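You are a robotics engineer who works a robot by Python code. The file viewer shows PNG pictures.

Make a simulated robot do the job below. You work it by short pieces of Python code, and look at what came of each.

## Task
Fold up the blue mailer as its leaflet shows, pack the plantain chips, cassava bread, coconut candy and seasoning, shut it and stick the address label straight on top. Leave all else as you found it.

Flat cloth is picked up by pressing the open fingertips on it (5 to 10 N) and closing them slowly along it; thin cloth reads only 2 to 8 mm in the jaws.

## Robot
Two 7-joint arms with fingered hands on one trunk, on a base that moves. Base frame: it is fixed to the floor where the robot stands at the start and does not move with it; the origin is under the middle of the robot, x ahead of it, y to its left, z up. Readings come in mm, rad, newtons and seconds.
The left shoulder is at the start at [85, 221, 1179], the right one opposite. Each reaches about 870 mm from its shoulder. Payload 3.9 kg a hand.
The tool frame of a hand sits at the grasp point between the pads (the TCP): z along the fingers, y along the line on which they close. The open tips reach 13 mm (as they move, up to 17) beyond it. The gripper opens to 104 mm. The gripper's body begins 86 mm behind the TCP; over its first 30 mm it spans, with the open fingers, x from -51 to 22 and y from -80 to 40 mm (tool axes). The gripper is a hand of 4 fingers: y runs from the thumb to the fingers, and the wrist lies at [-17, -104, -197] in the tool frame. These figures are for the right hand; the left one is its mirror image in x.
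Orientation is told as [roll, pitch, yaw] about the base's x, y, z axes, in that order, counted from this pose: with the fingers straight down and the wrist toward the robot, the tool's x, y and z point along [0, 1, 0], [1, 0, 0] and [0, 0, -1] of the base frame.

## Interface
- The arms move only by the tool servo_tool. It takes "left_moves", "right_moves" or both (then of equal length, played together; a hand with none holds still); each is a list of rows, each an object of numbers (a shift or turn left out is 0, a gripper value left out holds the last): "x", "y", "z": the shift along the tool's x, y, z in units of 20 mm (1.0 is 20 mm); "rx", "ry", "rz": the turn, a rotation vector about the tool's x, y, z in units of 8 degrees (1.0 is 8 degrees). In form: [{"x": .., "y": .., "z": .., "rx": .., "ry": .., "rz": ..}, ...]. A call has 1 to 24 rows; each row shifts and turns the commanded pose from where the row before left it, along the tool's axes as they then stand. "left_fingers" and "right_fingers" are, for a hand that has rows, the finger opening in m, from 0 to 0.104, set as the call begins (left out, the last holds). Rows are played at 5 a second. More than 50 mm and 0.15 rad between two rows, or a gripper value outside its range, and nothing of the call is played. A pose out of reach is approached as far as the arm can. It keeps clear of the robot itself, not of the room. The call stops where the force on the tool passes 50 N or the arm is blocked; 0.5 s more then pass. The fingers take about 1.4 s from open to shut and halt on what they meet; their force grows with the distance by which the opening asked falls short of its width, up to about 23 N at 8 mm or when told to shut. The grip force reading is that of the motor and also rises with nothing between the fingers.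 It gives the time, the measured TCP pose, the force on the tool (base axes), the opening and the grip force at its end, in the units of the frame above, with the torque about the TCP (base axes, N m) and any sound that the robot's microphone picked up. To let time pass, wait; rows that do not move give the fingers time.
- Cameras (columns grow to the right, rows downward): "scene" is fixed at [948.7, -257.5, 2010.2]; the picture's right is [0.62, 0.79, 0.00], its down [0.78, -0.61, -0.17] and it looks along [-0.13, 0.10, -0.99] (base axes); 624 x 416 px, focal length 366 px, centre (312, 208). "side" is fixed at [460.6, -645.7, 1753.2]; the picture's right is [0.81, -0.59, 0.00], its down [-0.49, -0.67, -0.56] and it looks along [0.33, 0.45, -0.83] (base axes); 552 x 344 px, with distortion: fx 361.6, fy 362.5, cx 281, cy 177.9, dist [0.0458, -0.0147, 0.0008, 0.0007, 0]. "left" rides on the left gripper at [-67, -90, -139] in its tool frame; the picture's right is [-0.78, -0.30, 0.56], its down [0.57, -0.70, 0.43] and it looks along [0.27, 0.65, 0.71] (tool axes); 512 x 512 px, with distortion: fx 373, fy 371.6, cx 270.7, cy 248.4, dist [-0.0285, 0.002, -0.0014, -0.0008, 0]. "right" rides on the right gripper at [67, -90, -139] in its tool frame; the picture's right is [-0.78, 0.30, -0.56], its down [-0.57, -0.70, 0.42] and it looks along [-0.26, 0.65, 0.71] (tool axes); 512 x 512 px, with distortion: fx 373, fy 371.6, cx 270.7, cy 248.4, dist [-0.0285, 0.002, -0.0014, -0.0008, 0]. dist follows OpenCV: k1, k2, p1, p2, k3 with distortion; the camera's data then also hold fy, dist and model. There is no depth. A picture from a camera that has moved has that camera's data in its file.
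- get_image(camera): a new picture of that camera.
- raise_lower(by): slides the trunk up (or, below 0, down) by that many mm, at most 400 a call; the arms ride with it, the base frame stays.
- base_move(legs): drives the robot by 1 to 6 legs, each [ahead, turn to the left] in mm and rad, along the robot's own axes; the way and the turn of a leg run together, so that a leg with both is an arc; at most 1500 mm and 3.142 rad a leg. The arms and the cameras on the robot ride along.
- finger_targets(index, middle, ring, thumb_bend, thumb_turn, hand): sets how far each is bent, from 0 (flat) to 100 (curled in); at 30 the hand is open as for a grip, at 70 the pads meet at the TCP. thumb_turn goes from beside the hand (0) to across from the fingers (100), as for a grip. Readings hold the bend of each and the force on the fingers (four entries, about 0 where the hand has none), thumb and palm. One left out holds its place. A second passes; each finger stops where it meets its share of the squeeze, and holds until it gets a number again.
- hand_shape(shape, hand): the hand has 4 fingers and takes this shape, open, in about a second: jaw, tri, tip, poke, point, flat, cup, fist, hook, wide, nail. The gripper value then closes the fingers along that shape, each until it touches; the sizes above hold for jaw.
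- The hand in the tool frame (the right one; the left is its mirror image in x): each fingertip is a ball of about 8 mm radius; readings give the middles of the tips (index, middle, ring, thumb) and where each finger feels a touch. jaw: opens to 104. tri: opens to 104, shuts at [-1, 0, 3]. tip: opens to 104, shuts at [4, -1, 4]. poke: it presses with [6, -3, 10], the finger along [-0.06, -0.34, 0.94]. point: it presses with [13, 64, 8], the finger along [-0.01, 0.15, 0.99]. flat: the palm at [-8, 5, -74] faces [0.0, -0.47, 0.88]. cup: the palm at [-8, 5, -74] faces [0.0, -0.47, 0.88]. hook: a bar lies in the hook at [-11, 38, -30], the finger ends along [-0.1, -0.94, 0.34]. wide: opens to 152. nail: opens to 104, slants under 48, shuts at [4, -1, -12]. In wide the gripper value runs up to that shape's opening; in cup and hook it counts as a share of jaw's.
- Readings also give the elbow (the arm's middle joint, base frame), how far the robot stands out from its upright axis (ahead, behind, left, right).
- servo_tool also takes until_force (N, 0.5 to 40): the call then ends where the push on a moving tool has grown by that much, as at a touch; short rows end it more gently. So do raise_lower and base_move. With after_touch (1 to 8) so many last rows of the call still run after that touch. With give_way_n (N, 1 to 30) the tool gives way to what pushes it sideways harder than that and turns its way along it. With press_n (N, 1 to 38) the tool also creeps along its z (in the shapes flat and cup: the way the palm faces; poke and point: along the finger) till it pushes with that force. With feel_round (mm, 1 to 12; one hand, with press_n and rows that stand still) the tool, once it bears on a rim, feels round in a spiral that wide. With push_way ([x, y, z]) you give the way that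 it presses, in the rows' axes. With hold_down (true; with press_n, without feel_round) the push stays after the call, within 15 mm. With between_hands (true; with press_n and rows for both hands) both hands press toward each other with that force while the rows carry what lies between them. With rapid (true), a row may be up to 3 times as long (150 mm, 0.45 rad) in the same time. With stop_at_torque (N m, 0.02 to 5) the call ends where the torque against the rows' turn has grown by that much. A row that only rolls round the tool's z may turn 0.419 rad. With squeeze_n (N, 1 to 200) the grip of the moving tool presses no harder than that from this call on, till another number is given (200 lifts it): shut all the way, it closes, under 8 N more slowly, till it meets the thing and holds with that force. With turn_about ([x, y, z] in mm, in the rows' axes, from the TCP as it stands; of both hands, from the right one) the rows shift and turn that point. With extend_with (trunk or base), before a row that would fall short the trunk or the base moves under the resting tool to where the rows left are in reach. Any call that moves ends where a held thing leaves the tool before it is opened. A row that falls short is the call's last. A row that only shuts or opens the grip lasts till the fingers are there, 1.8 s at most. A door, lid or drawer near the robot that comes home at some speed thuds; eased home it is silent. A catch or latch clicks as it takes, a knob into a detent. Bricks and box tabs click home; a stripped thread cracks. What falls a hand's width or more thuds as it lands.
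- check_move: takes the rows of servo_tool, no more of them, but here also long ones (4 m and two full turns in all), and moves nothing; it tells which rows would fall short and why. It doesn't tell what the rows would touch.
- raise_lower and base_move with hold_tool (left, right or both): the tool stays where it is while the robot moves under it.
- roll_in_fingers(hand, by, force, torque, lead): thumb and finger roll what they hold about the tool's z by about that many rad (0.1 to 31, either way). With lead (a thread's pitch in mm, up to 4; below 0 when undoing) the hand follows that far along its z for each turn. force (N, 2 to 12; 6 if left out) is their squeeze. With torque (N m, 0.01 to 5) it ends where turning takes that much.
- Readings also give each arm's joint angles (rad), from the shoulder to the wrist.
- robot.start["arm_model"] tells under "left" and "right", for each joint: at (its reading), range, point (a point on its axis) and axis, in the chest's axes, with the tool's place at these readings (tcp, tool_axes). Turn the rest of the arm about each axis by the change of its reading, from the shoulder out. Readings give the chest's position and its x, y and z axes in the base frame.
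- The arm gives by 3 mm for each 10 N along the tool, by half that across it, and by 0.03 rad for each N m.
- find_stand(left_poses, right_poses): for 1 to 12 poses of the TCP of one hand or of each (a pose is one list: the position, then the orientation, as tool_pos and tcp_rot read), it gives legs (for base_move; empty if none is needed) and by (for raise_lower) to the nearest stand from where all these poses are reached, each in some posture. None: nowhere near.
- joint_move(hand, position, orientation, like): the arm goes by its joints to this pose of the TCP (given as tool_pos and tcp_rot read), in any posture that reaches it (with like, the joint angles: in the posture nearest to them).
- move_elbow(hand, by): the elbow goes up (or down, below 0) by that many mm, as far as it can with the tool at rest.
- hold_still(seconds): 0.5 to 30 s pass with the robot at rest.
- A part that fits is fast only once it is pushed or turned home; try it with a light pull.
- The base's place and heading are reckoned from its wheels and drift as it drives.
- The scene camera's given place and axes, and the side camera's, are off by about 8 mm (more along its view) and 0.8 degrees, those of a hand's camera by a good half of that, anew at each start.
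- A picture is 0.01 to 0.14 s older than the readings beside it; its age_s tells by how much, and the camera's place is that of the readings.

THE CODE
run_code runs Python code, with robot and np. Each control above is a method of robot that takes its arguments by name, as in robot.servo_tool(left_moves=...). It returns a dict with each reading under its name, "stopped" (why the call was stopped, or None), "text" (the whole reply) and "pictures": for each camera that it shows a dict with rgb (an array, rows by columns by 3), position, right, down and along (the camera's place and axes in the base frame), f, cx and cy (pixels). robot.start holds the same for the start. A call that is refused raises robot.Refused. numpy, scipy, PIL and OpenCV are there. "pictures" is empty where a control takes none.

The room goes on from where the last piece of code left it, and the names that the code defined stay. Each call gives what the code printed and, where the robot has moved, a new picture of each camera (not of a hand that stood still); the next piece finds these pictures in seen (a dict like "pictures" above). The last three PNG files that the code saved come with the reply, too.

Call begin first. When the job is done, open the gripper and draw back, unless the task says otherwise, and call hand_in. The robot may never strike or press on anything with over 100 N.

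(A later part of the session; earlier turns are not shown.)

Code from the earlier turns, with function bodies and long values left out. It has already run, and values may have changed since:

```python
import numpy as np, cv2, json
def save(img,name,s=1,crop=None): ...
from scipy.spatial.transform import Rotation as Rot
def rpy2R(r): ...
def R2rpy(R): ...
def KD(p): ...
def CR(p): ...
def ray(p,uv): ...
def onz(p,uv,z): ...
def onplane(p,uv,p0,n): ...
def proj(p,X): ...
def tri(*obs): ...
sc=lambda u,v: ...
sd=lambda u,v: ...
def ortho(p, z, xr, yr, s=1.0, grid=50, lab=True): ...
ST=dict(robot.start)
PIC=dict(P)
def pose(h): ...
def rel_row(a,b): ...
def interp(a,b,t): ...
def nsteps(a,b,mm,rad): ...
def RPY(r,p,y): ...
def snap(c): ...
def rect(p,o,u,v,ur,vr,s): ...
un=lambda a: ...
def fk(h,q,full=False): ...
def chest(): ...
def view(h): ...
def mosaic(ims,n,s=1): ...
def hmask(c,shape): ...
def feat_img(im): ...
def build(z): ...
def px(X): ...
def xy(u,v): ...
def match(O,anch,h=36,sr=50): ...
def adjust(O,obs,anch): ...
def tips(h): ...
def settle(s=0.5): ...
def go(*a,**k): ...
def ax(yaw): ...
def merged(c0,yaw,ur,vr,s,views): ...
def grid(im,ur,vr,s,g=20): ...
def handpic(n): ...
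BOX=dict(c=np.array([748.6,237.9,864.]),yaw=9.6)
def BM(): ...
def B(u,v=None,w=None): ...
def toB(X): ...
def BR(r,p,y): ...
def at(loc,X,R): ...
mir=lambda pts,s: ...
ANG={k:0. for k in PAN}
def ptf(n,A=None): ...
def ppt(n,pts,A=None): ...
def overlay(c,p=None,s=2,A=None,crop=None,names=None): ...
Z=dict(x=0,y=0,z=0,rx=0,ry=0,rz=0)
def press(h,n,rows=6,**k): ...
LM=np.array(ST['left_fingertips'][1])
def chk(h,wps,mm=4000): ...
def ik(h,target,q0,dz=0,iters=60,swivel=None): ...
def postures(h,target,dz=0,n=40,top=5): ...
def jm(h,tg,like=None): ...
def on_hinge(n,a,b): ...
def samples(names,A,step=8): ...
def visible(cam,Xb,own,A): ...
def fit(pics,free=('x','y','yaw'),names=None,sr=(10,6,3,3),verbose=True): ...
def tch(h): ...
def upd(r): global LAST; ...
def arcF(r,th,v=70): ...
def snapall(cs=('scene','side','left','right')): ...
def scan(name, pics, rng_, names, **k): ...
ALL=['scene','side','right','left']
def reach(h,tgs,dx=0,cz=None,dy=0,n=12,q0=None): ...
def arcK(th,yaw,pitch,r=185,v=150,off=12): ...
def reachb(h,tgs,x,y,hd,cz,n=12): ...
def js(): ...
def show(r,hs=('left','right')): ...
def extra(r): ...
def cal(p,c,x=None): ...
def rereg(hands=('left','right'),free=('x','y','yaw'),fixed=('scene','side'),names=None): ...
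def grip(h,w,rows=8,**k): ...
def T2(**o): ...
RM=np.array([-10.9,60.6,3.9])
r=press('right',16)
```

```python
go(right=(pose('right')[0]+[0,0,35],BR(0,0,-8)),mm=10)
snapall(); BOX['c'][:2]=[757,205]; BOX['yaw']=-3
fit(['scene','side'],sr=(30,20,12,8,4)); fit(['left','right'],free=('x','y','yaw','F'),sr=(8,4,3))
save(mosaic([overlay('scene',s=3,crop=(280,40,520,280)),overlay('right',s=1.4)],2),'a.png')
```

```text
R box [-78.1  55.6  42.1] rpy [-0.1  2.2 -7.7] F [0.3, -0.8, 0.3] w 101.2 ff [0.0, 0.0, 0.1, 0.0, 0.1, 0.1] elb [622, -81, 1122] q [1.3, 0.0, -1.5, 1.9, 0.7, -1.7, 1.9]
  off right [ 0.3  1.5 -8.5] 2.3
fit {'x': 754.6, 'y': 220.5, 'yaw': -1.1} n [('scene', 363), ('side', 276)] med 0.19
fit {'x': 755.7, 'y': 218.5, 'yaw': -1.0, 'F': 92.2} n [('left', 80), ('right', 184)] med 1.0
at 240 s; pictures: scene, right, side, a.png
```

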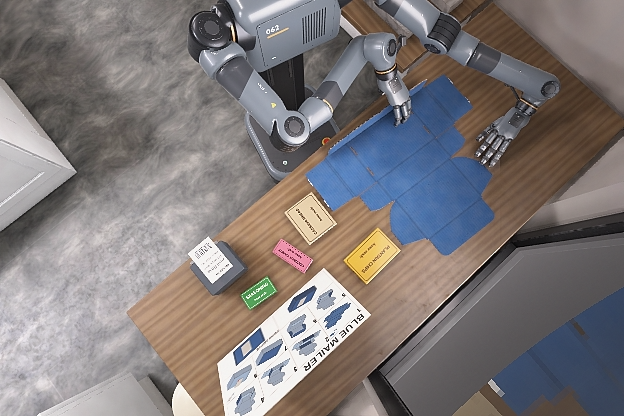

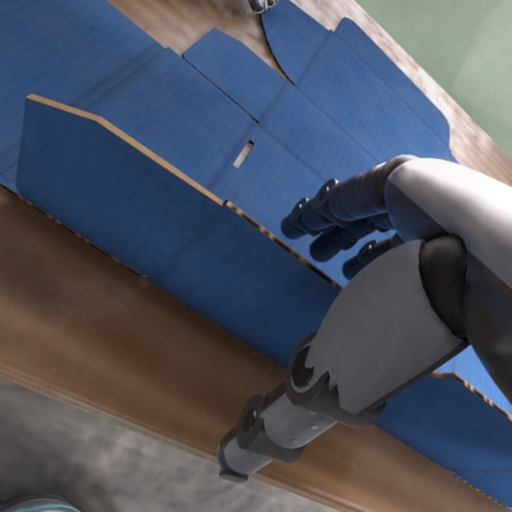

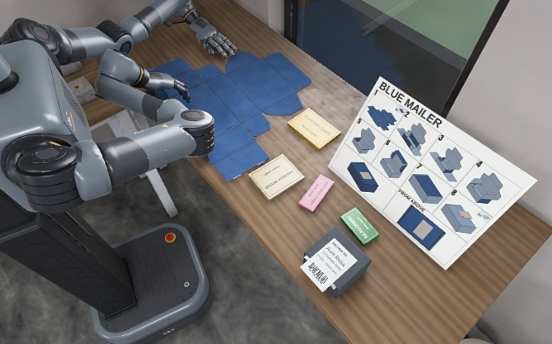

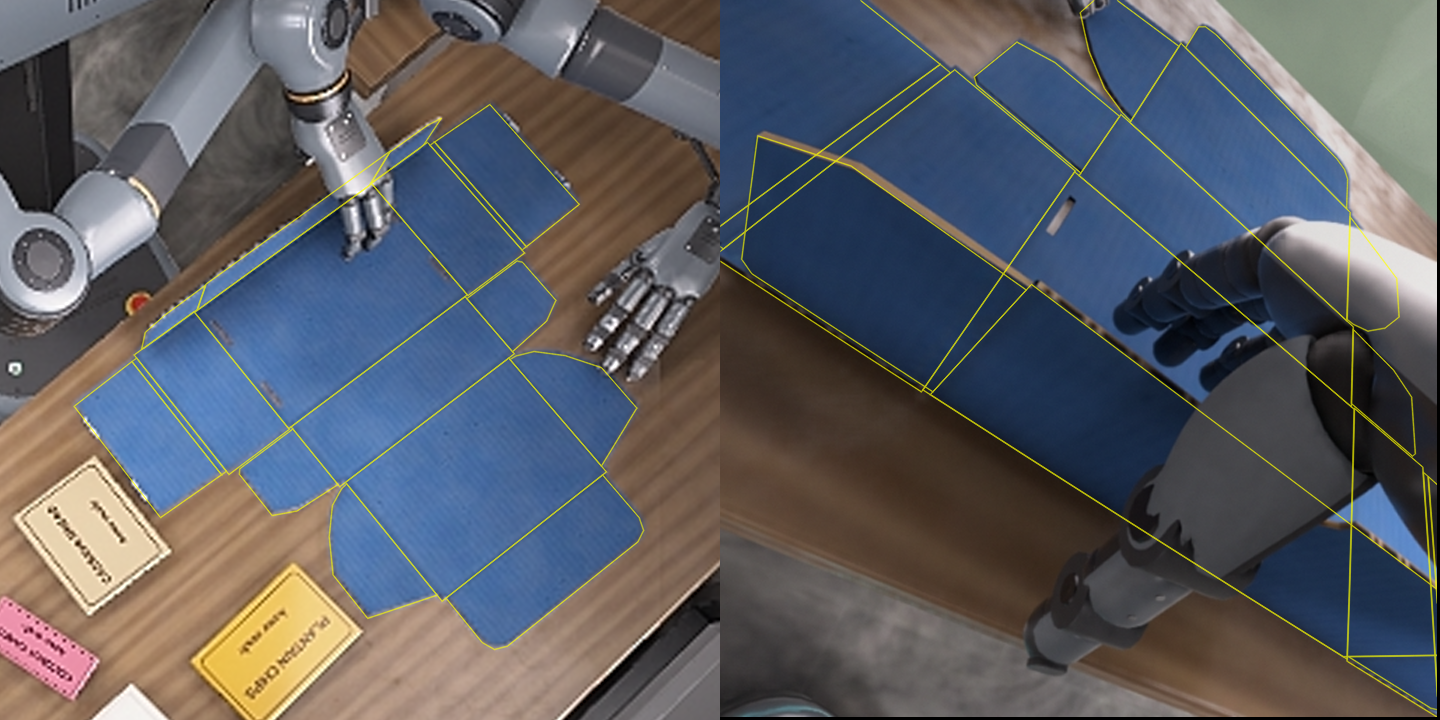

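```python
def gof(left=None,right=None,tol=1.5,**k):
    v=k.pop('verbose',True); r=go(left=left,right=right,verbose=False,**k)
    last=lambda w:None if w is None else (w[-1] if isinstance(w,list) else w)
    if not r.get('stopped') and not any('out of reach' in x for x in r):
        settle(); T={h:last(w) for h,w in(('left',left),('right',right)) if w is not None}
        if any(np.linalg.norm(pose(h)[0]-t[0])>tol or (t[1] is not None and Rot.from_matrix(pose(h)[1].T@t[1]).magnitude()>.015) for h,t in T.items()):
            r=go(**T,verbose=False,fresh=False,mm=10)
    if v: show(r,[h for h,w in(('left',left),('right',right)) if w is not None]); extra(r)
    return r
pl,Rl=pose('left'); tipL=tips('left')[1]
go(left=at(LM,tipL+[-30,25,8],RPY(0,-23,-58)),mm=10)
gof(right=(B(-82,70,42),BR(0,0,0)),mm=10)
grip('right',0)
go(right=(B(-70,70,140),BR(13,8,0)),mm=10)
snapall(); save(mosaic([PIC['left']['rgb'],PIC['right']['rgb']],2,1.4),'a.png')
```

```text
L box [148.8 278.  -39.8] rpy [  0.3 -23.1 -57.3] F [0.6, -0.3, -0.6] w 96.3 ff [0.1, 0.0, 0.0, 0.0, 0.1, 0.0] elb [533, 465, 970] q [0.3, 0.5, 0.6, 1.3, 1.3, -1.6, -1.3]
  off left [0.6 2.4 0.9] 0.4
R box [-82.3  69.4  42.6] rpy [-0.2 -0.3  0.2] F [0.6, -0.2, -0.1] w 101.2 ff [0.1, 0.1, 0.0, 0.0, 0.0, 0.1] elb [618, -72, 1122] q [1.3, 0.0, -1.6, 1.9, 0.6, -1.7, 2.0]
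R box [-82.1  69.   43.1] rpy [ 0.1 -0.3  0.1] F [0.8, 0.1, 0.7] w 0.0 ff [14.7, 4.1, 3.5, 0.0, 22.1, 0.0] elb [621, -74, 1120] q [1.3, 0.0, -1.6, 1.9, 0.6, -1.7, 2.0]
R box [-67.2  69.9 138.9] rpy [12.8  8.1 -0.2] F [-0.3, 0.4, -1.0] w 0.0 ff [13.1, 4.4, 3.1, 0.0, 20.3, 0.0] elb [626, -115, 1149] q [1.4, 0.2, -1.3, 2.0, 0.8, -1.6, 1.9]
  off right [ 2.8 -0.1 -1.1] 0.3
at 254 s; pictures: scene, right, left, side, a.png
```

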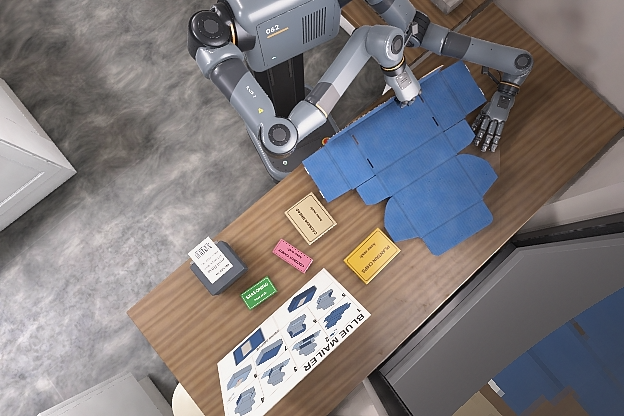

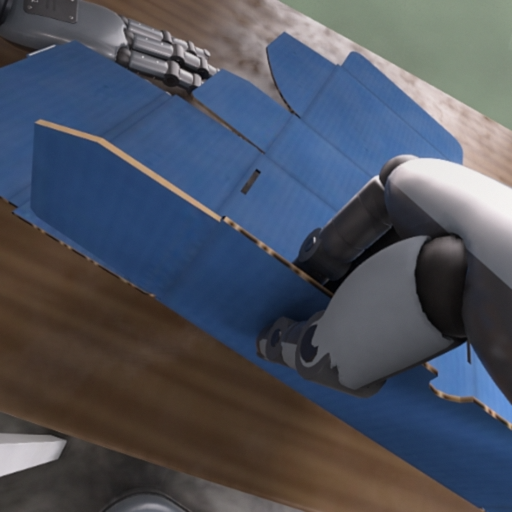

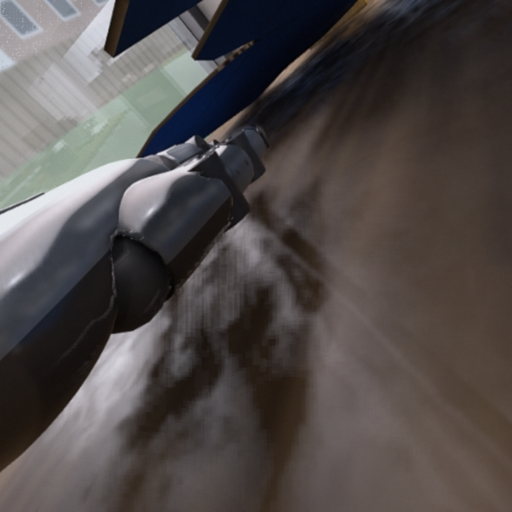

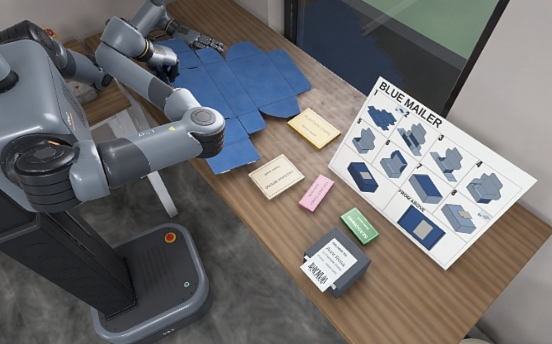

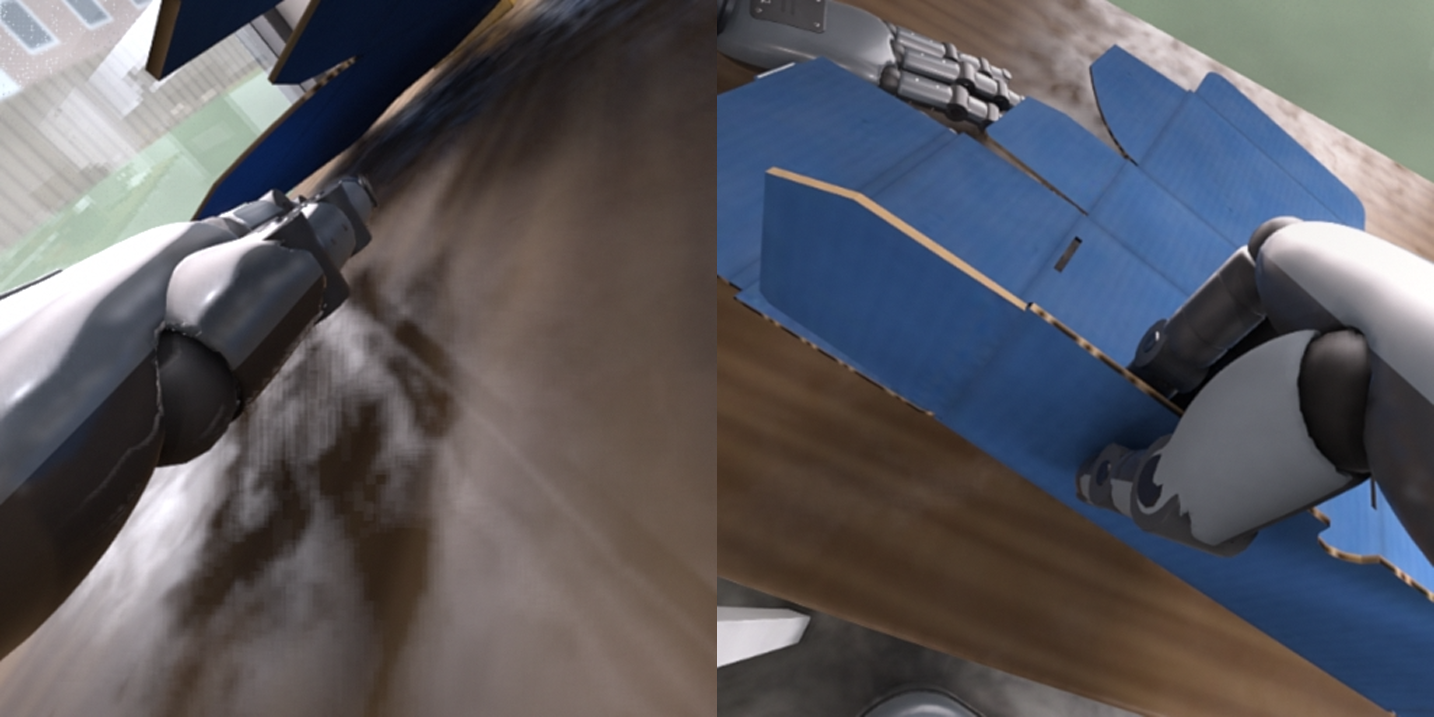

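```python
T2(left=(152,131),right=(267,47)); T2(left=(139,154),right=(285,32))
r=upd(robot.move_elbow(hand='left',by=70)); show(r,['left'])
OLD=dict(BOX); BOX=dict(c=np.array([765,228,864.]),yaw=15.)
go(left=at(LM,B(255,125,17),BR(0,-23,-75)),mm=8,until_force=4); print(toB(tips('left')),tch('left'))
snapall(); save(mosaic([PIC['left']['rgb'],PIC['right']['rgb']],2,1.4),'a.png')
```

```text
[246.2 171.3  59.8] [0.4 0.4]
[290.9 163.8  56.4] [3.3 3.3]
L box [148.2 279.3 -40. ] rpy [  0.2 -22.9 -57.2] F [-0.8, 0.0, -0.2] w 96.3 ff [0.0, 0.0, 0.0, 0.0, 0.1, 0.0] elb [500, 552, 1034] q [0.1, 0.9, 0.1, 1.3, 1.9, -1.2, -1.3]
L box [220.5 208.2 -42.3] rpy [ -0.3 -22.9 -74.6] F [0.3, 0.3, -0.5] w 96.3 ff [0.0, 0.2, 0.0, 0.0, 0.0, 0.0] elb [523, 542, 1032] q [0.2, 0.9, 0.1, 1.2, 1.9, -1.2, -1.4]
[[225.8 129.2  16.6]
 [254.5 124.8  17.2]
 [279.3 140.5  16.6]
 [190.6 164.9  21.8]] None
at 256 s; pictures: scene, left, side, a.png
```

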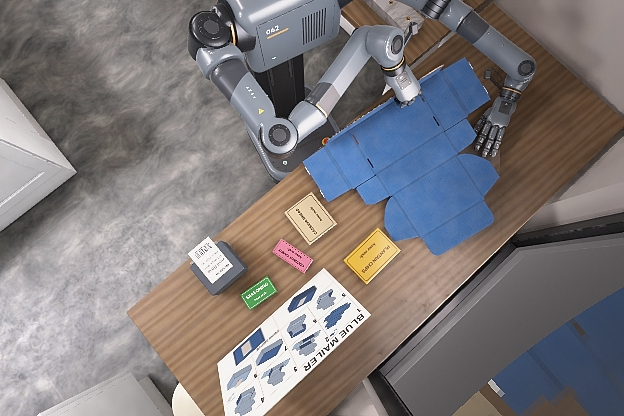

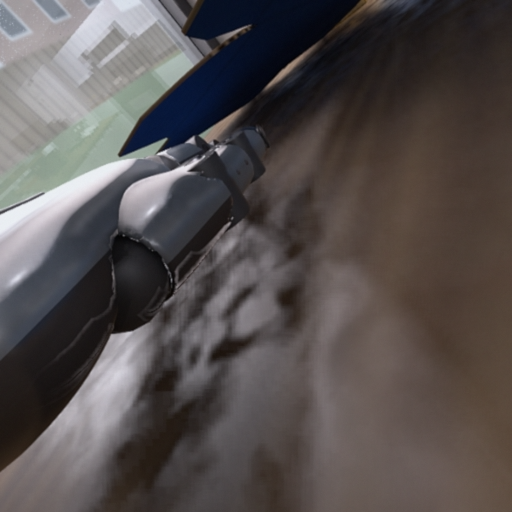

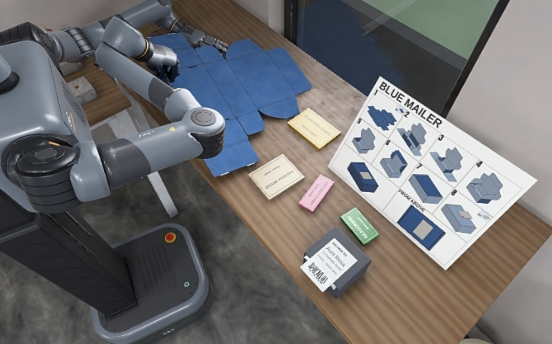

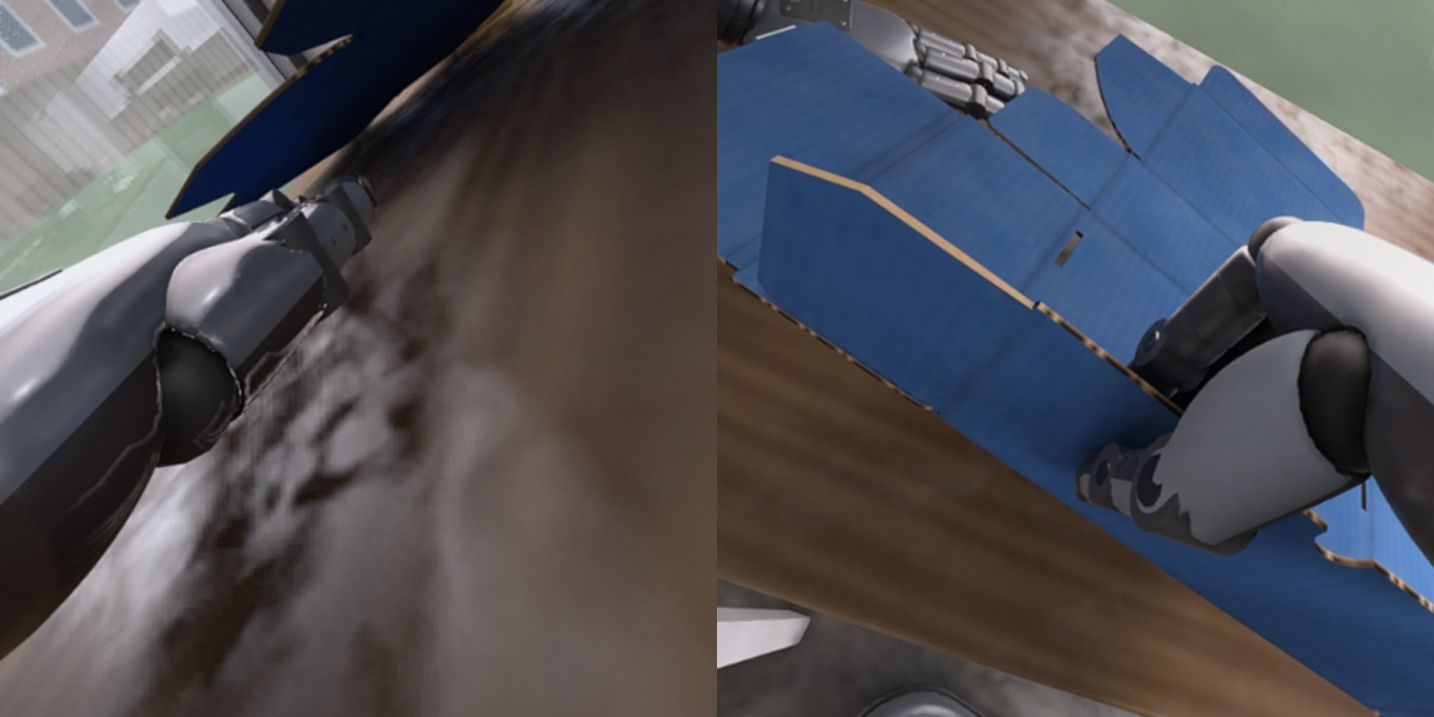

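```python
go(right=(B(-70,70,138),BR(13,8,0)),mm=8,rad=.04)
snapall(); print(ST['left_finger forces'])
```

```text
R box [-71.9  70.1 138.1] rpy [13.1  7.9  0.6] F [-0.6, 1.1, -0.1] w 0.0 ff [16.5, 3.5, 1.6, 0.0, 21.3, 0.0] elb [625, -149, 1151] q [1.3, 0.3, -1.3, 2.1, 0.9, -1.5, 1.7]
[0.0, 0.0, 0.0, 0.1, 0.1, 0.0]
at 259 s; pictures: scene, right, side
```

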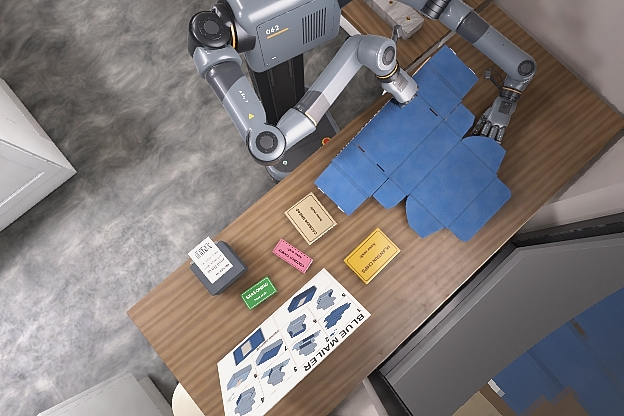

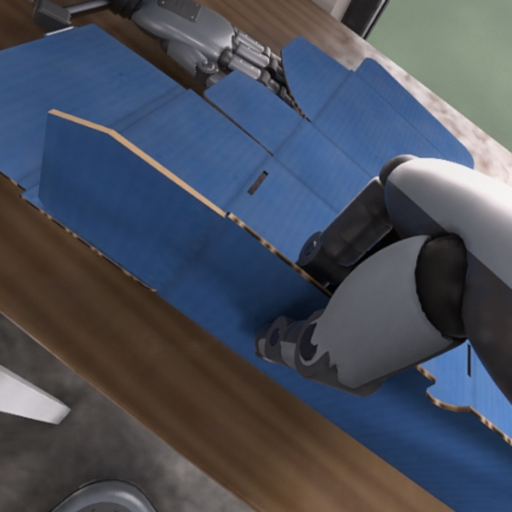

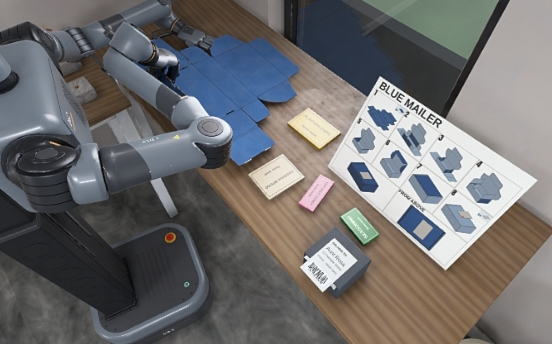

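```python
go(left=at(LM,B(252,105,17),BR(0,-23,-76)),mm=6,until_force=3)
go(right=(B(-82,70,47),BR(2,0,0)),mm=6,rad=.03,until_force=4)
snapall(); print(ST['left_finger forces'],tch('left'))
```

```text
L box [218.5 187.6 -42.2] rpy [ -0.2 -22.8 -76.1] F [0.5, -0.1, 0.2] w 96.3 ff [0.1, 0.0, 0.1, 0.0, 0.0, 0.0] elb [522, 536, 1030] q [0.2, 0.9, 0.1, 1.2, 1.9, -1.2, -1.3]
R box [-81.1  70.5  47.3] rpy [ 2.  -0.1 -0.4] F [0.2, 0.1, 0.3] w 0.0 ff [15.9, 3.7, 1.7, 0.1, 21.3, 0.0] elb [624, -119, 1134] q [1.3, 0.2, -1.6, 2.0, 0.6, -1.5, 1.8]
[0.0, 0.5, 0.0, 0.0, 0.0, 0.0] [None, array([235.8, 159.6,  48.9]), None, None]
at 266 s; pictures: scene, right, left, side
```

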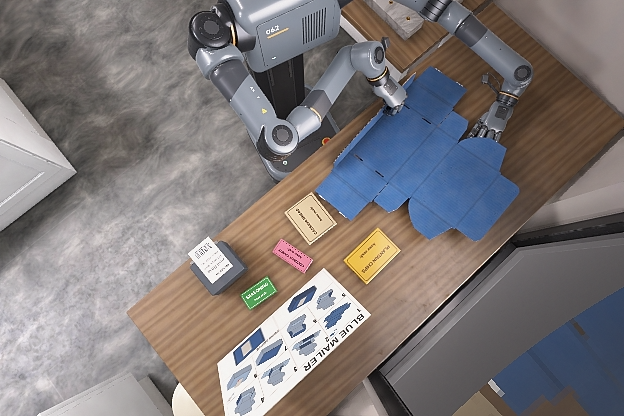

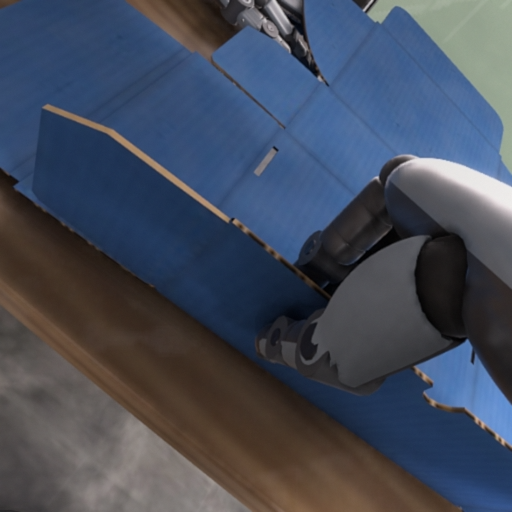

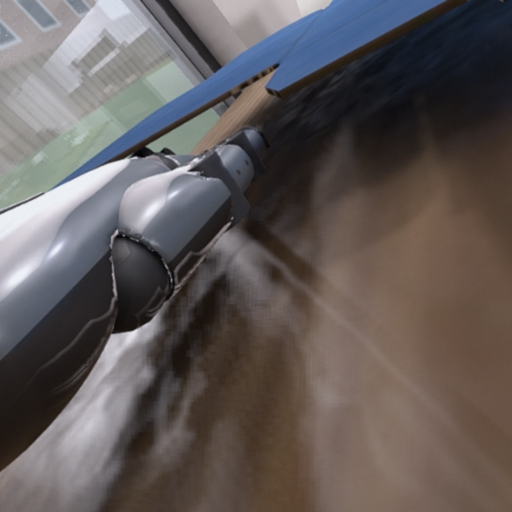

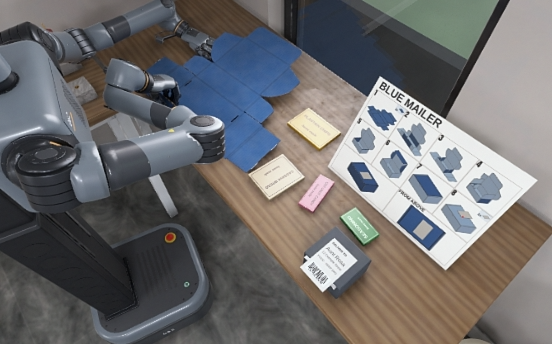

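```python
go(right=(B(-82,70,43),BR(0,0,0)),mm=2,verbose=False)
grip('right',104,rows=6)
go(right=at(RM,B(-16,50,12),BR(0,5,0)),mm=6,until_force=6); print(tch('right'),tch('left'))
r=press('right',18); print(tch('right'),tch('left')); show(r,['left'])
snapall()
```

```text
R box [-82.3  68.4  44.6] rpy [-0.1  0.3  0.4] F [-0.3, -0.2, 0.3] w 96.6 ff [0.0, 0.0, 0.0, 0.0, 0.1, 0.0] elb [623, -113, 1135] q [1.4, 0.2, -1.6, 2.0, 0.6, -1.5, 1.8]
R box [-74.1  61.5  20.1] rpy [0.1 4.5 0. ] F [-1.1, 0.6, 3.1] w 96.0 ff [0.0, 2.9, 0.0, 0.0, 0.0, 0.0] elb [620, -120, 1126] q [1.3, 0.2, -1.6, 1.9, 0.6, -1.4, 1.7]
[None, array([-13.4,  49.2,   3.3]), None, None] [None, array([236.4, 154.4,  45.6]), None, None]
R box [-75.7  61.1  12.7] rpy [-0.1  2.5 -0.1] F [-1.7, -1.1, 17.0] w 95.8 ff [0.0, 17.1, 0.0, 0.0, 0.1, 0.0] elb [619, -120, 1122] q [1.3, 0.2, -1.6, 1.9, 0.6, -1.4, 1.7]
[None, array([-13.2,  49.8,  -1.4]), None, None] [None, array([236.2, 149.3,  46.2]), None, None]
L box [218.6 187.3 -40.3] rpy [ -0.1 -22.9 -75.9] F [0.1, 1.2, -1.1] w 0.0 ff [0.1, 1.6, 0.0, 0.1, 0.0, 0.0] elb [524, 539, 1029] q [0.2, 0.9, 0.1, 1.2, 1.9, -1.2, -1.3]
at 280 s; pictures: scene, right, side
```

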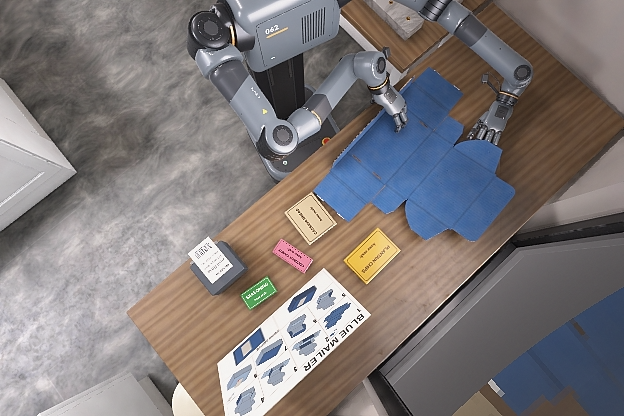

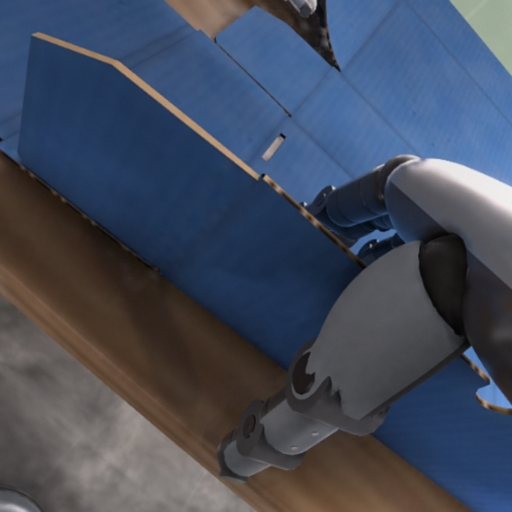

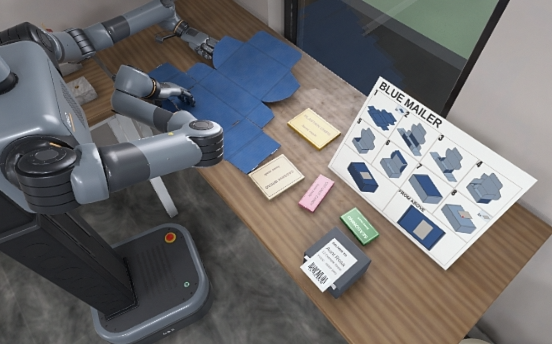

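```python
r=upd(robot.servo_tool(right_moves=[{**Z,'ry':-.2}]*3+[Z]*3,press_n=20,hold_down=True,turn_about=[-11,60,12])); show(r,['right']); print(tch('right'))
snapall(); BASEP=['floor','Sl','Il','Sr','Ir']
fit(['scene','side','right'],names=BASEP+['F','Efl','Efr'],sr=(20,12,8,4))
scan('K',['scene','side','right'],range(0,30,1),['Ekl','Ekr','Wr','T','L'])
fit(['scene','side','right'],free=('x','y','yaw','K','L','F','Wl'),sr=(6,4,3))
save(mosaic([overlay('scene',s=3,crop=(280,40,520,280)),overlay('right',s=1.4)],2),'a.png')
```

```text
R box [-75.3  63.5  12.9] rpy [-4.9  2.1 -0.7] F [-0.9, -2.2, 20.4] w 96.3 ff [0.0, 20.0, 0.0, 0.1, 0.0, 0.0] elb [620, -100, 1124] q [1.3, 0.1, -1.6, 1.9, 0.6, -1.5, 1.7]
[None, array([-13.5,  54.5,  -1.6]), None, None]
fit {'x': 756.7, 'y': 215.2, 'yaw': 9.8} n [('scene', 196), ('side', 120), ('right', 80)] med 0.45
scan K 10.0 score 26.2 med 15.4
fit {'x': 757.1, 'y': 215.4, 'yaw': 10.0, 'K': 13.0, 'L': -4.1, 'F': 92.2, 'Wl': 379.4} n [('scene', 380), ('side', 296), ('right', 147)] med 0.49
at 286 s; pictures: scene, right, left, side, a.png
```

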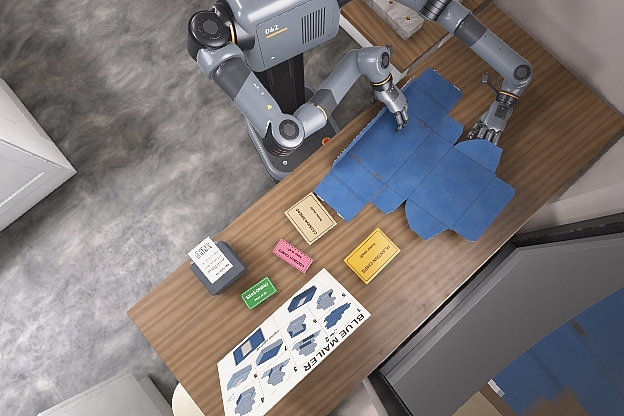

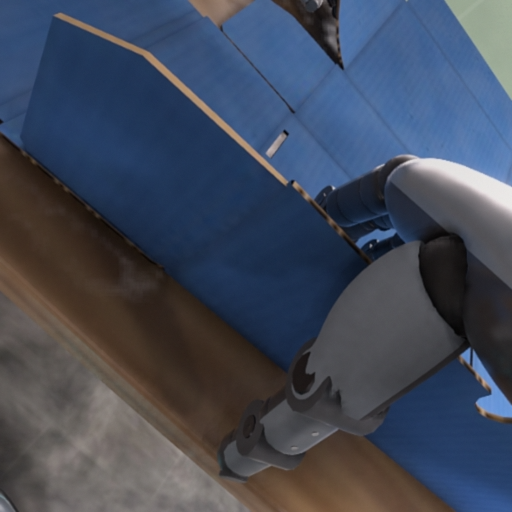

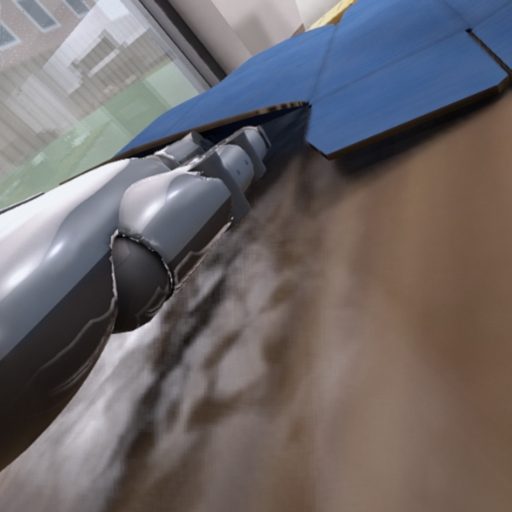

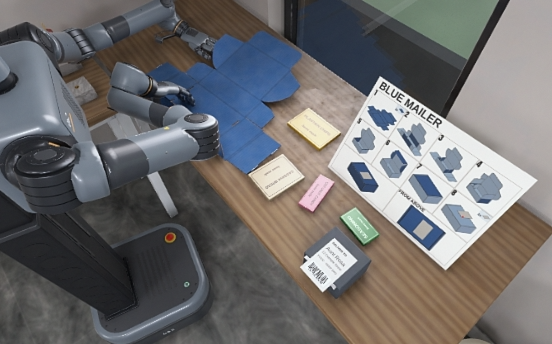

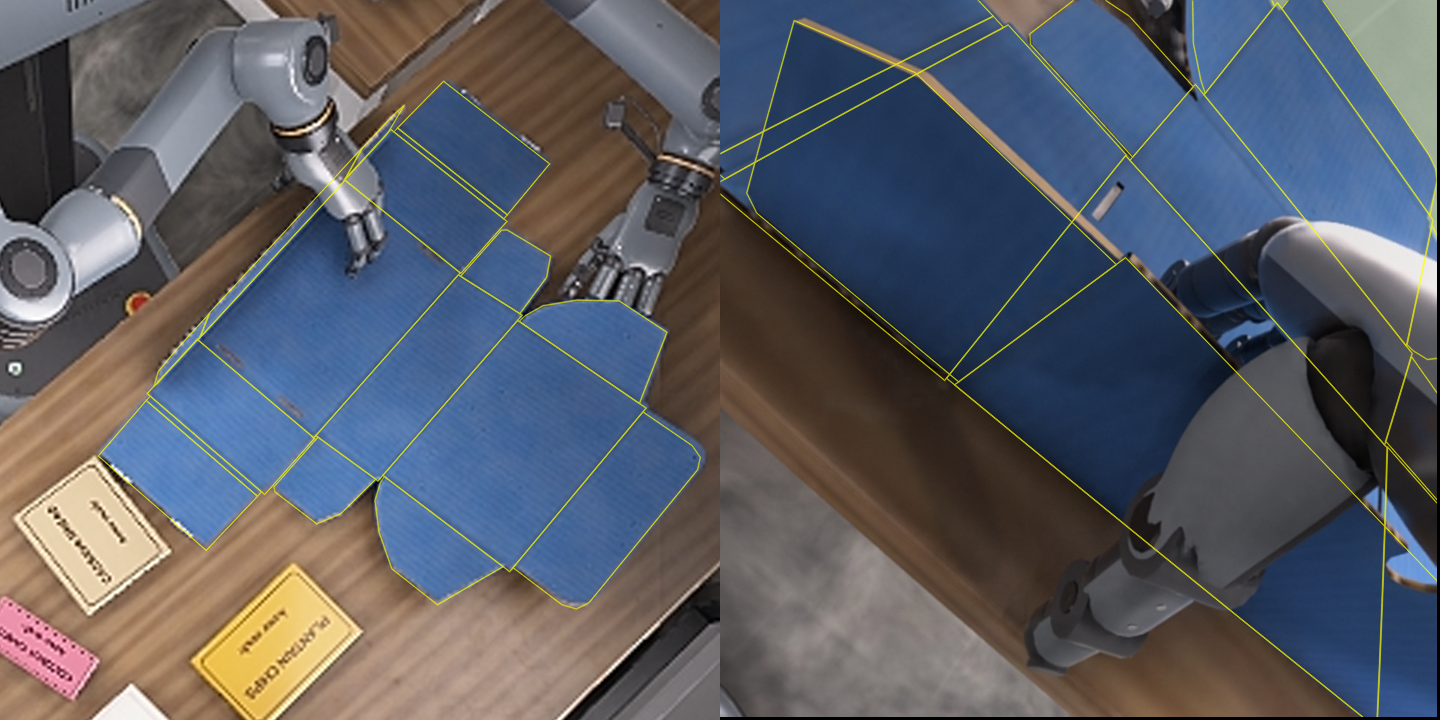

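```python
ANG['Wl']=19.4
LI=np.array([-15.8,94.4,-23.9]); print(toB(tips('left')),ST['right_fingertips'])
def arcK(th,yaw,pitch,r=165,v=145,off=12):
    t=np.radians(th); return at(LI,B(82.5+r*np.cos(t)+off*np.sin(t),v,r*np.sin(t)-off*np.cos(t)),BR(0,pitch,yaw))
def rep(h): 
    settle(); print('  ',h[0],'tips',toB(tips(h))[[0,1,3]].round().tolist(),'F',ST[h+'_mean force'],'ff',ST[h+'_finger forces'],'touch',[None if t is None else t.round().tolist() for t in (tch(h) or [])],'elb',np.round(ST[h+'_elbow']).tolist())
KW=[arcK(20,-75,-22,v=135,off=18),arcK(32,-80,-20,v=140),arcK(45,-85,-18),arcK(60,-90,-15)]
chk('left',KW)
for w in KW:
    r=go(left=w,mm=8,rad=.05,verbose=False); extra(r); rep('left')
```

```text
[[221.9 137.6  14.9]
 [251.7 134.5  18.7]
 [274.3 152.8  19.3]
 [184.2 171.3  24.2]] [[11.5, 57.2, 3.3], [-11.3, 60.0, 4.4], [-35.2, 59.8, -0.7], [0.0, -60.1, 1.2]]
every row is in reach
left fingertips at the last pose, as now bent (base frame): [[903.0, 391.0, 996.0], [932.0, 385.0, 992.0], [958.0, 397.0, 999.0], [871.0, 428.0, 1010.0]]
   l tips [[240.0, 135.0, 41.0], [270.0, 133.0, 33.0], [206.0, 171.0, 45.0]] F [1.05, 0.77, -1.61] ff [1.9, 0.1, 0.0, 0.1, 0.0, 0.1] touch [[235.0, 146.0, 56.0], None, None, None] elb [567.0, 525.0, 1047.0]
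   l tips [[229.0, 139.0, 76.0], [258.0, 135.0, 69.0], [199.0, 180.0, 85.0]] F [0.69, 1.59, -1.95] ff [2.1, 0.0, 0.1, 0.0, 0.4, 0.0] touch [[225.0, 136.0, 83.0], None, None, [197.0, 174.0, 89.0]] elb [571.0, 533.0, 1070.0]
   l tips [[207.0, 146.0, 109.0], [235.0, 140.0, 99.0], [178.0, 187.0, 118.0]] F [0.77, 1.22, -2.31] ff [2.4, 0.0, 0.0, 0.0, 0.0, 0.0] touch [[202.0, 144.0, 115.0], None, None, None] elb [565.0, 547.0, 1082.0]
   l tips [[174.0, 143.0, 136.0], [202.0, 137.0, 127.0], [148.0, 187.0, 148.0]] F [1.34, 1.15, -1.35] ff [2.3, 0.0, 0.0, 0.0, 0.4, 0.0] touch [[169.0, 136.0, 138.0], None, None, [149.0, 179.0, 148.0]] elb [551.0, 563.0, 1091.0]
at 303 s; pictures: scene, left, side
```

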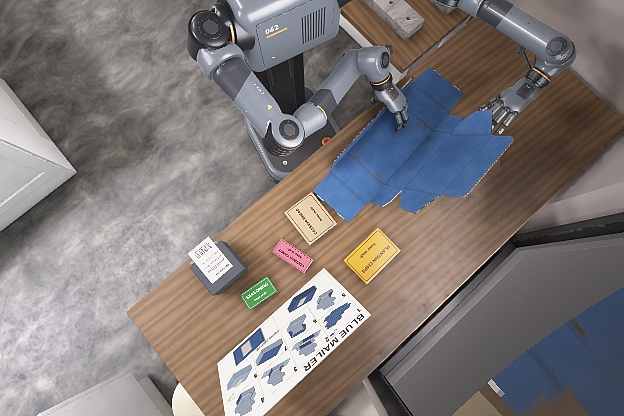

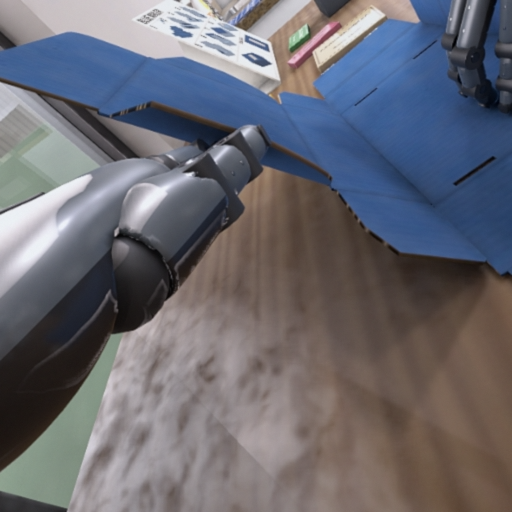

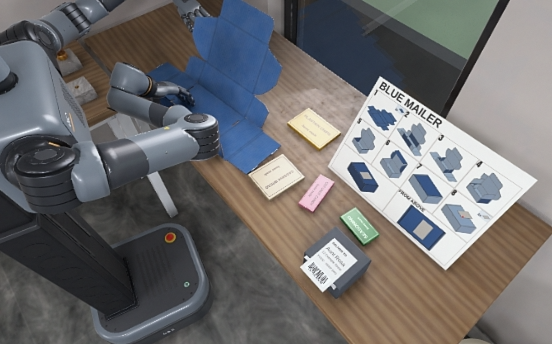

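```python
snapall()
ANG['K']=50;ANG['L']=8;ANG['Wl']=10
scan('K',ALL,range(30,70,2),['Ekl','Ekr'])
scan('L',ALL,range(-10,45,2),['Wr','T','L'])
fit(ALL,free=('x','y','yaw','K','L','T','Wl'),sr=(8,5,3))
save(mosaic([overlay('side',s=3,crop=(130,0,370,200)),overlay('left',s=1.4)],2),'a.png')
```

```text
scan K 52.0 score 11.9 med 8.1
scan L 6.0 score 16.6 med 5.3
fit {'x': 755.8, 'y': 217.0, 'yaw': 9.7, 'K': 52.7, 'L': 5.6, 'T': -0.2, 'Wl': 23.8} n [('scene', 357), ('side', 265), ('right', 102), ('left', 221)] med 0.45
at 306 s; pictures: a.png
```

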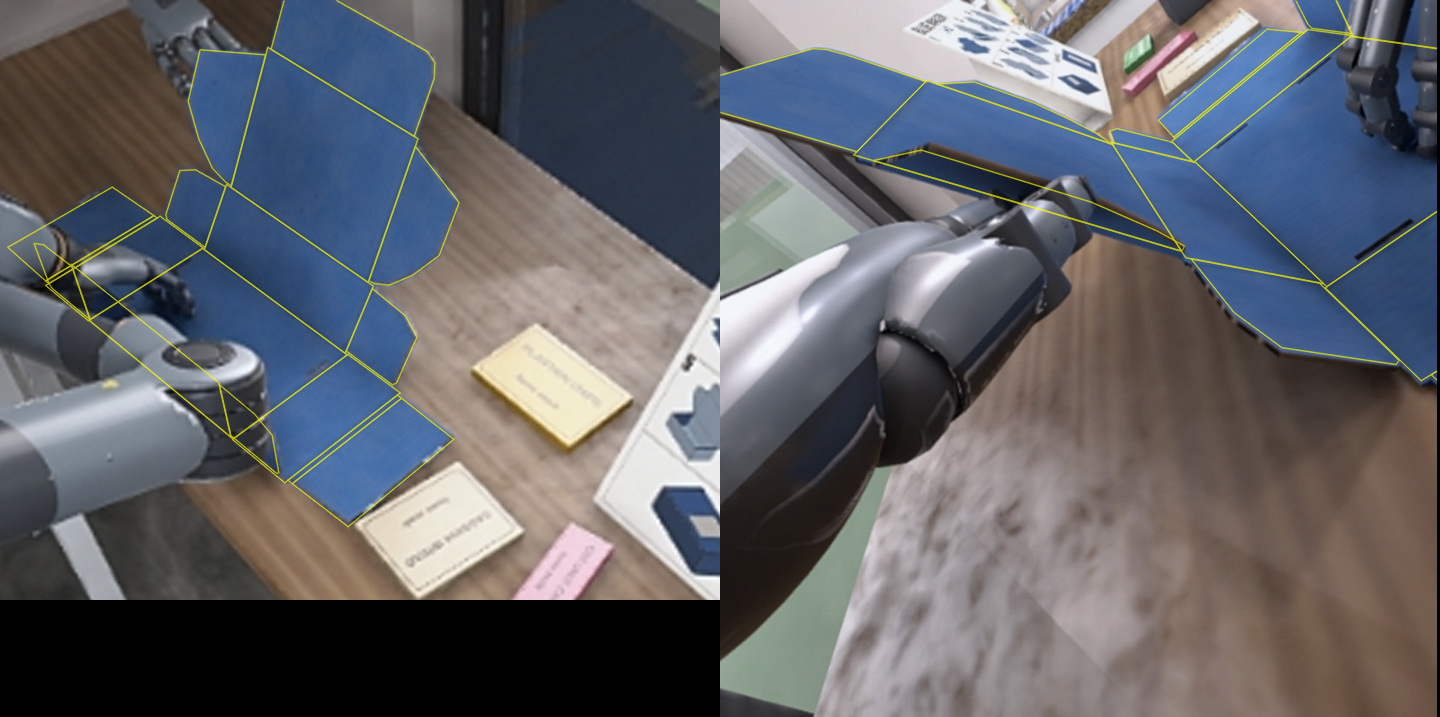

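```python
KW=[arcK(75,-95,-12,v=142),arcK(90,-100,-10,v=142),arcK(103,-105,-8,v=142),arcK(116,-110,-5,v=142)]
chk('left',KW)
for w in KW:
    r=go(left=w,mm=8,rad=.05,verbose=False); extra(r); rep('left')
rep('right')
snapall(); ANG['K']=110
scan('K',ALL,range(90,130,2),['Ekl','Ekr','Wr','T','L'])
fit(ALL,free=('x','y','yaw','K','L','T','Wl'),sr=(8,5,3))
```

```text
every row is in reach
left fingertips at the last pose, as now bent (base frame): [[752.0, 361.0, 1025.0], [778.0, 349.0, 1011.0], [807.0, 350.0, 1018.0], [737.0, 407.0, 1039.0]]
   l tips [[137.0, 140.0, 163.0], [163.0, 131.0, 151.0], [116.0, 186.0, 173.0]] F [0.51, 1.57, -1.28] ff [2.1, 0.1, 0.1, 0.0, 0.0, 0.0] touch [[130.0, 133.0, 163.0], None, None, None] elb [535.0, 575.0, 1108.0]
   l tips [[96.0, 142.0, 164.0], [121.0, 130.0, 157.0], [79.0, 189.0, 180.0]] F [1.0, 1.04, -0.08] ff [1.2, 0.1, 0.0, 0.0, 0.1, 0.1] touch [[89.0, 135.0, 166.0], None, None, None] elb [514.0, 588.0, 1113.0]
   l tips [[55.0, 142.0, 165.0], [79.0, 127.0, 158.0], [42.0, 189.0, 182.0]] F [1.15, 0.07, 0.15] ff [1.0, 0.0, 0.0, 0.0, 0.0, 0.0] touch [[48.0, 135.0, 167.0], None, None, None] elb [495.0, 594.0, 1115.0]
   l tips [[20.0, 140.0, 158.0], [44.0, 125.0, 145.0], [12.0, 189.0, 173.0]] F [0.59, 0.82, 0.52] ff [1.2, 0.0, 0.0, 0.0, 0.0, 0.1] touch [[12.0, 133.0, 156.0], None, None, None] elb [476.0, 599.0, 1120.0]
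   r tips [[-14.0, 81.0, 8.0], [-10.0, 59.0, 9.0], [-130.0, 60.0, 15.0]] F [-0.96, -0.99, 19.46] ff [0.0, 19.4, 0.1, 0.0, 0.0, 0.0] touch [None, [-7.0, 63.0, 1.0], None, None] elb [621.0, -100.0, 1126.0]
scan K 108.0 score 22.7 med 13.4
fit {'x': 756.7, 'y': 216.3, 'yaw': 9.7, 'K': 108.9, 'L': 5.9, 'T': 1.0, 'Wl': 18.9} n [('scene', 301), ('side', 248), ('right', 105), ('left', 188)] med 0.49
at 326 s; pictures: scene, left, side
```

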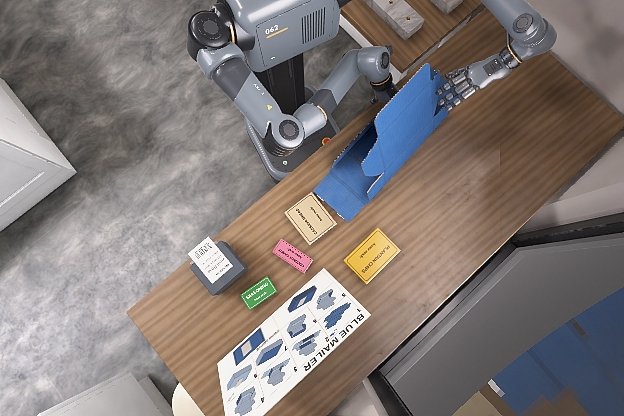

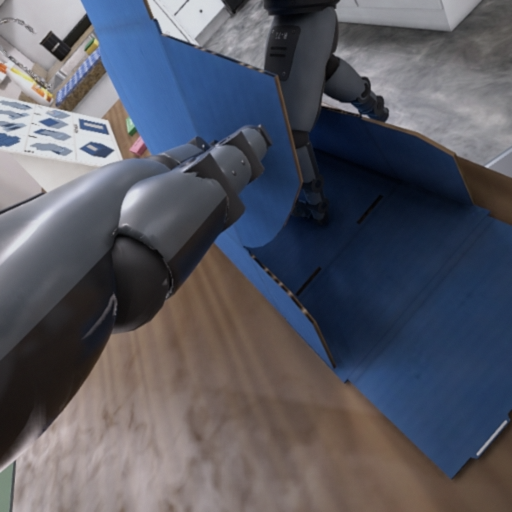

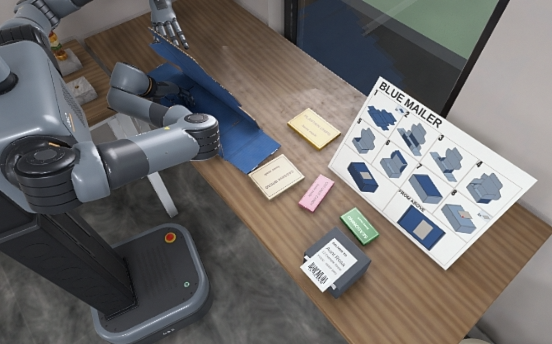

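```python
r=go(left=arcK(128,-112,-3,v=142),mm=6,rad=.05,verbose=False); extra(r); rep('left'); rep('right')
snapall(); ANG['K']=120
fit(ALL,free=('x','y','yaw','K','L','T','Wl'),sr=(12,8,5,3))
o1=PIC['side']['rgb']
go(left=[arcK(115,-110,-5,v=145),arcK(100,-105,-8,v=148),arcK(85,-98,-10,v=152),arcK(70,-92,-12,v=165)],mm=10,rad=.05); rep('left')
settle(1); snapall(); ANG.update(L=1,Wl=8)
scan('K',ALL,range(60,110,2),['Ekl','Ekr','Wr','T','L'])
fit(ALL,free=('x','y','yaw','K','L','T','Wl'),sr=(8,5,3))
save(mosaic([overlay('side',s=3,crop=(130,0,370,200)),overlay('left',s=1.4)],2),'a.png')
```

```text
l tips [[-10.0, 143.0, 136.0], [11.0, 125.0, 127.0], [-19.0, 189.0, 156.0]] F [0.04, 0.02, 0.76] ff [0.8, 0.0, 0.0, 0.1, 0.0, 0.0] touch [[-19.0, 137.0, 135.0], None, None, None] elb [455.0, 608.0, 1118.0]
   r tips [[-14.0, 82.0, 8.0], [-10.0, 60.0, 9.0], [-130.0, 61.0, 15.0]] F [-0.27, -1.01, 19.6] ff [0.1, 19.6, 0.0, 0.0, 0.0, 0.0] touch [None, [-7.0, 63.0, 0.0], None, None] elb [621.0, -100.0, 1126.0]
fit {'x': 757.3, 'y': 217.2, 'yaw': 9.5, 'K': 122.3, 'L': 4.1, 'T': 4.1, 'Wl': 22.1} n [('scene', 301), ('side', 243), ('right', 102), ('left', 173)] med 0.49
L box [168.8 251.5 106.5] rpy [  0.1 -12.  -92.2] F [0.2, 0.0, 0.4] w 96.1 ff [0.0, 0.0, 0.0, 0.1, 0.0, 0.1] elb [535, 575, 1109] q [0.3, 1.2, 0.1, 1.4, 2.0, -1.6, -1.3]
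   l tips [[146.0, 163.0, 151.0], [174.0, 154.0, 145.0], [123.0, 207.0, 165.0]] F [0.16, -0.31, -0.06] ff [0.0, 0.0, 0.0, 0.1, 0.0, 0.0] touch [] elb [535.0, 575.0, 1109.0]
scan K 98.0 score 29.4 med 9.5
fit {'x': 758.2, 'y': 216.1, 'yaw': 9.6, 'K': 97.0, 'L': 3.0, 'T': 0.1, 'Wl': 17.3} n [('scene', 362), ('side', 288), ('right', 91), ('left', 161)] med 0.45
at 344 s; pictures: scene, left, side, a.png
```

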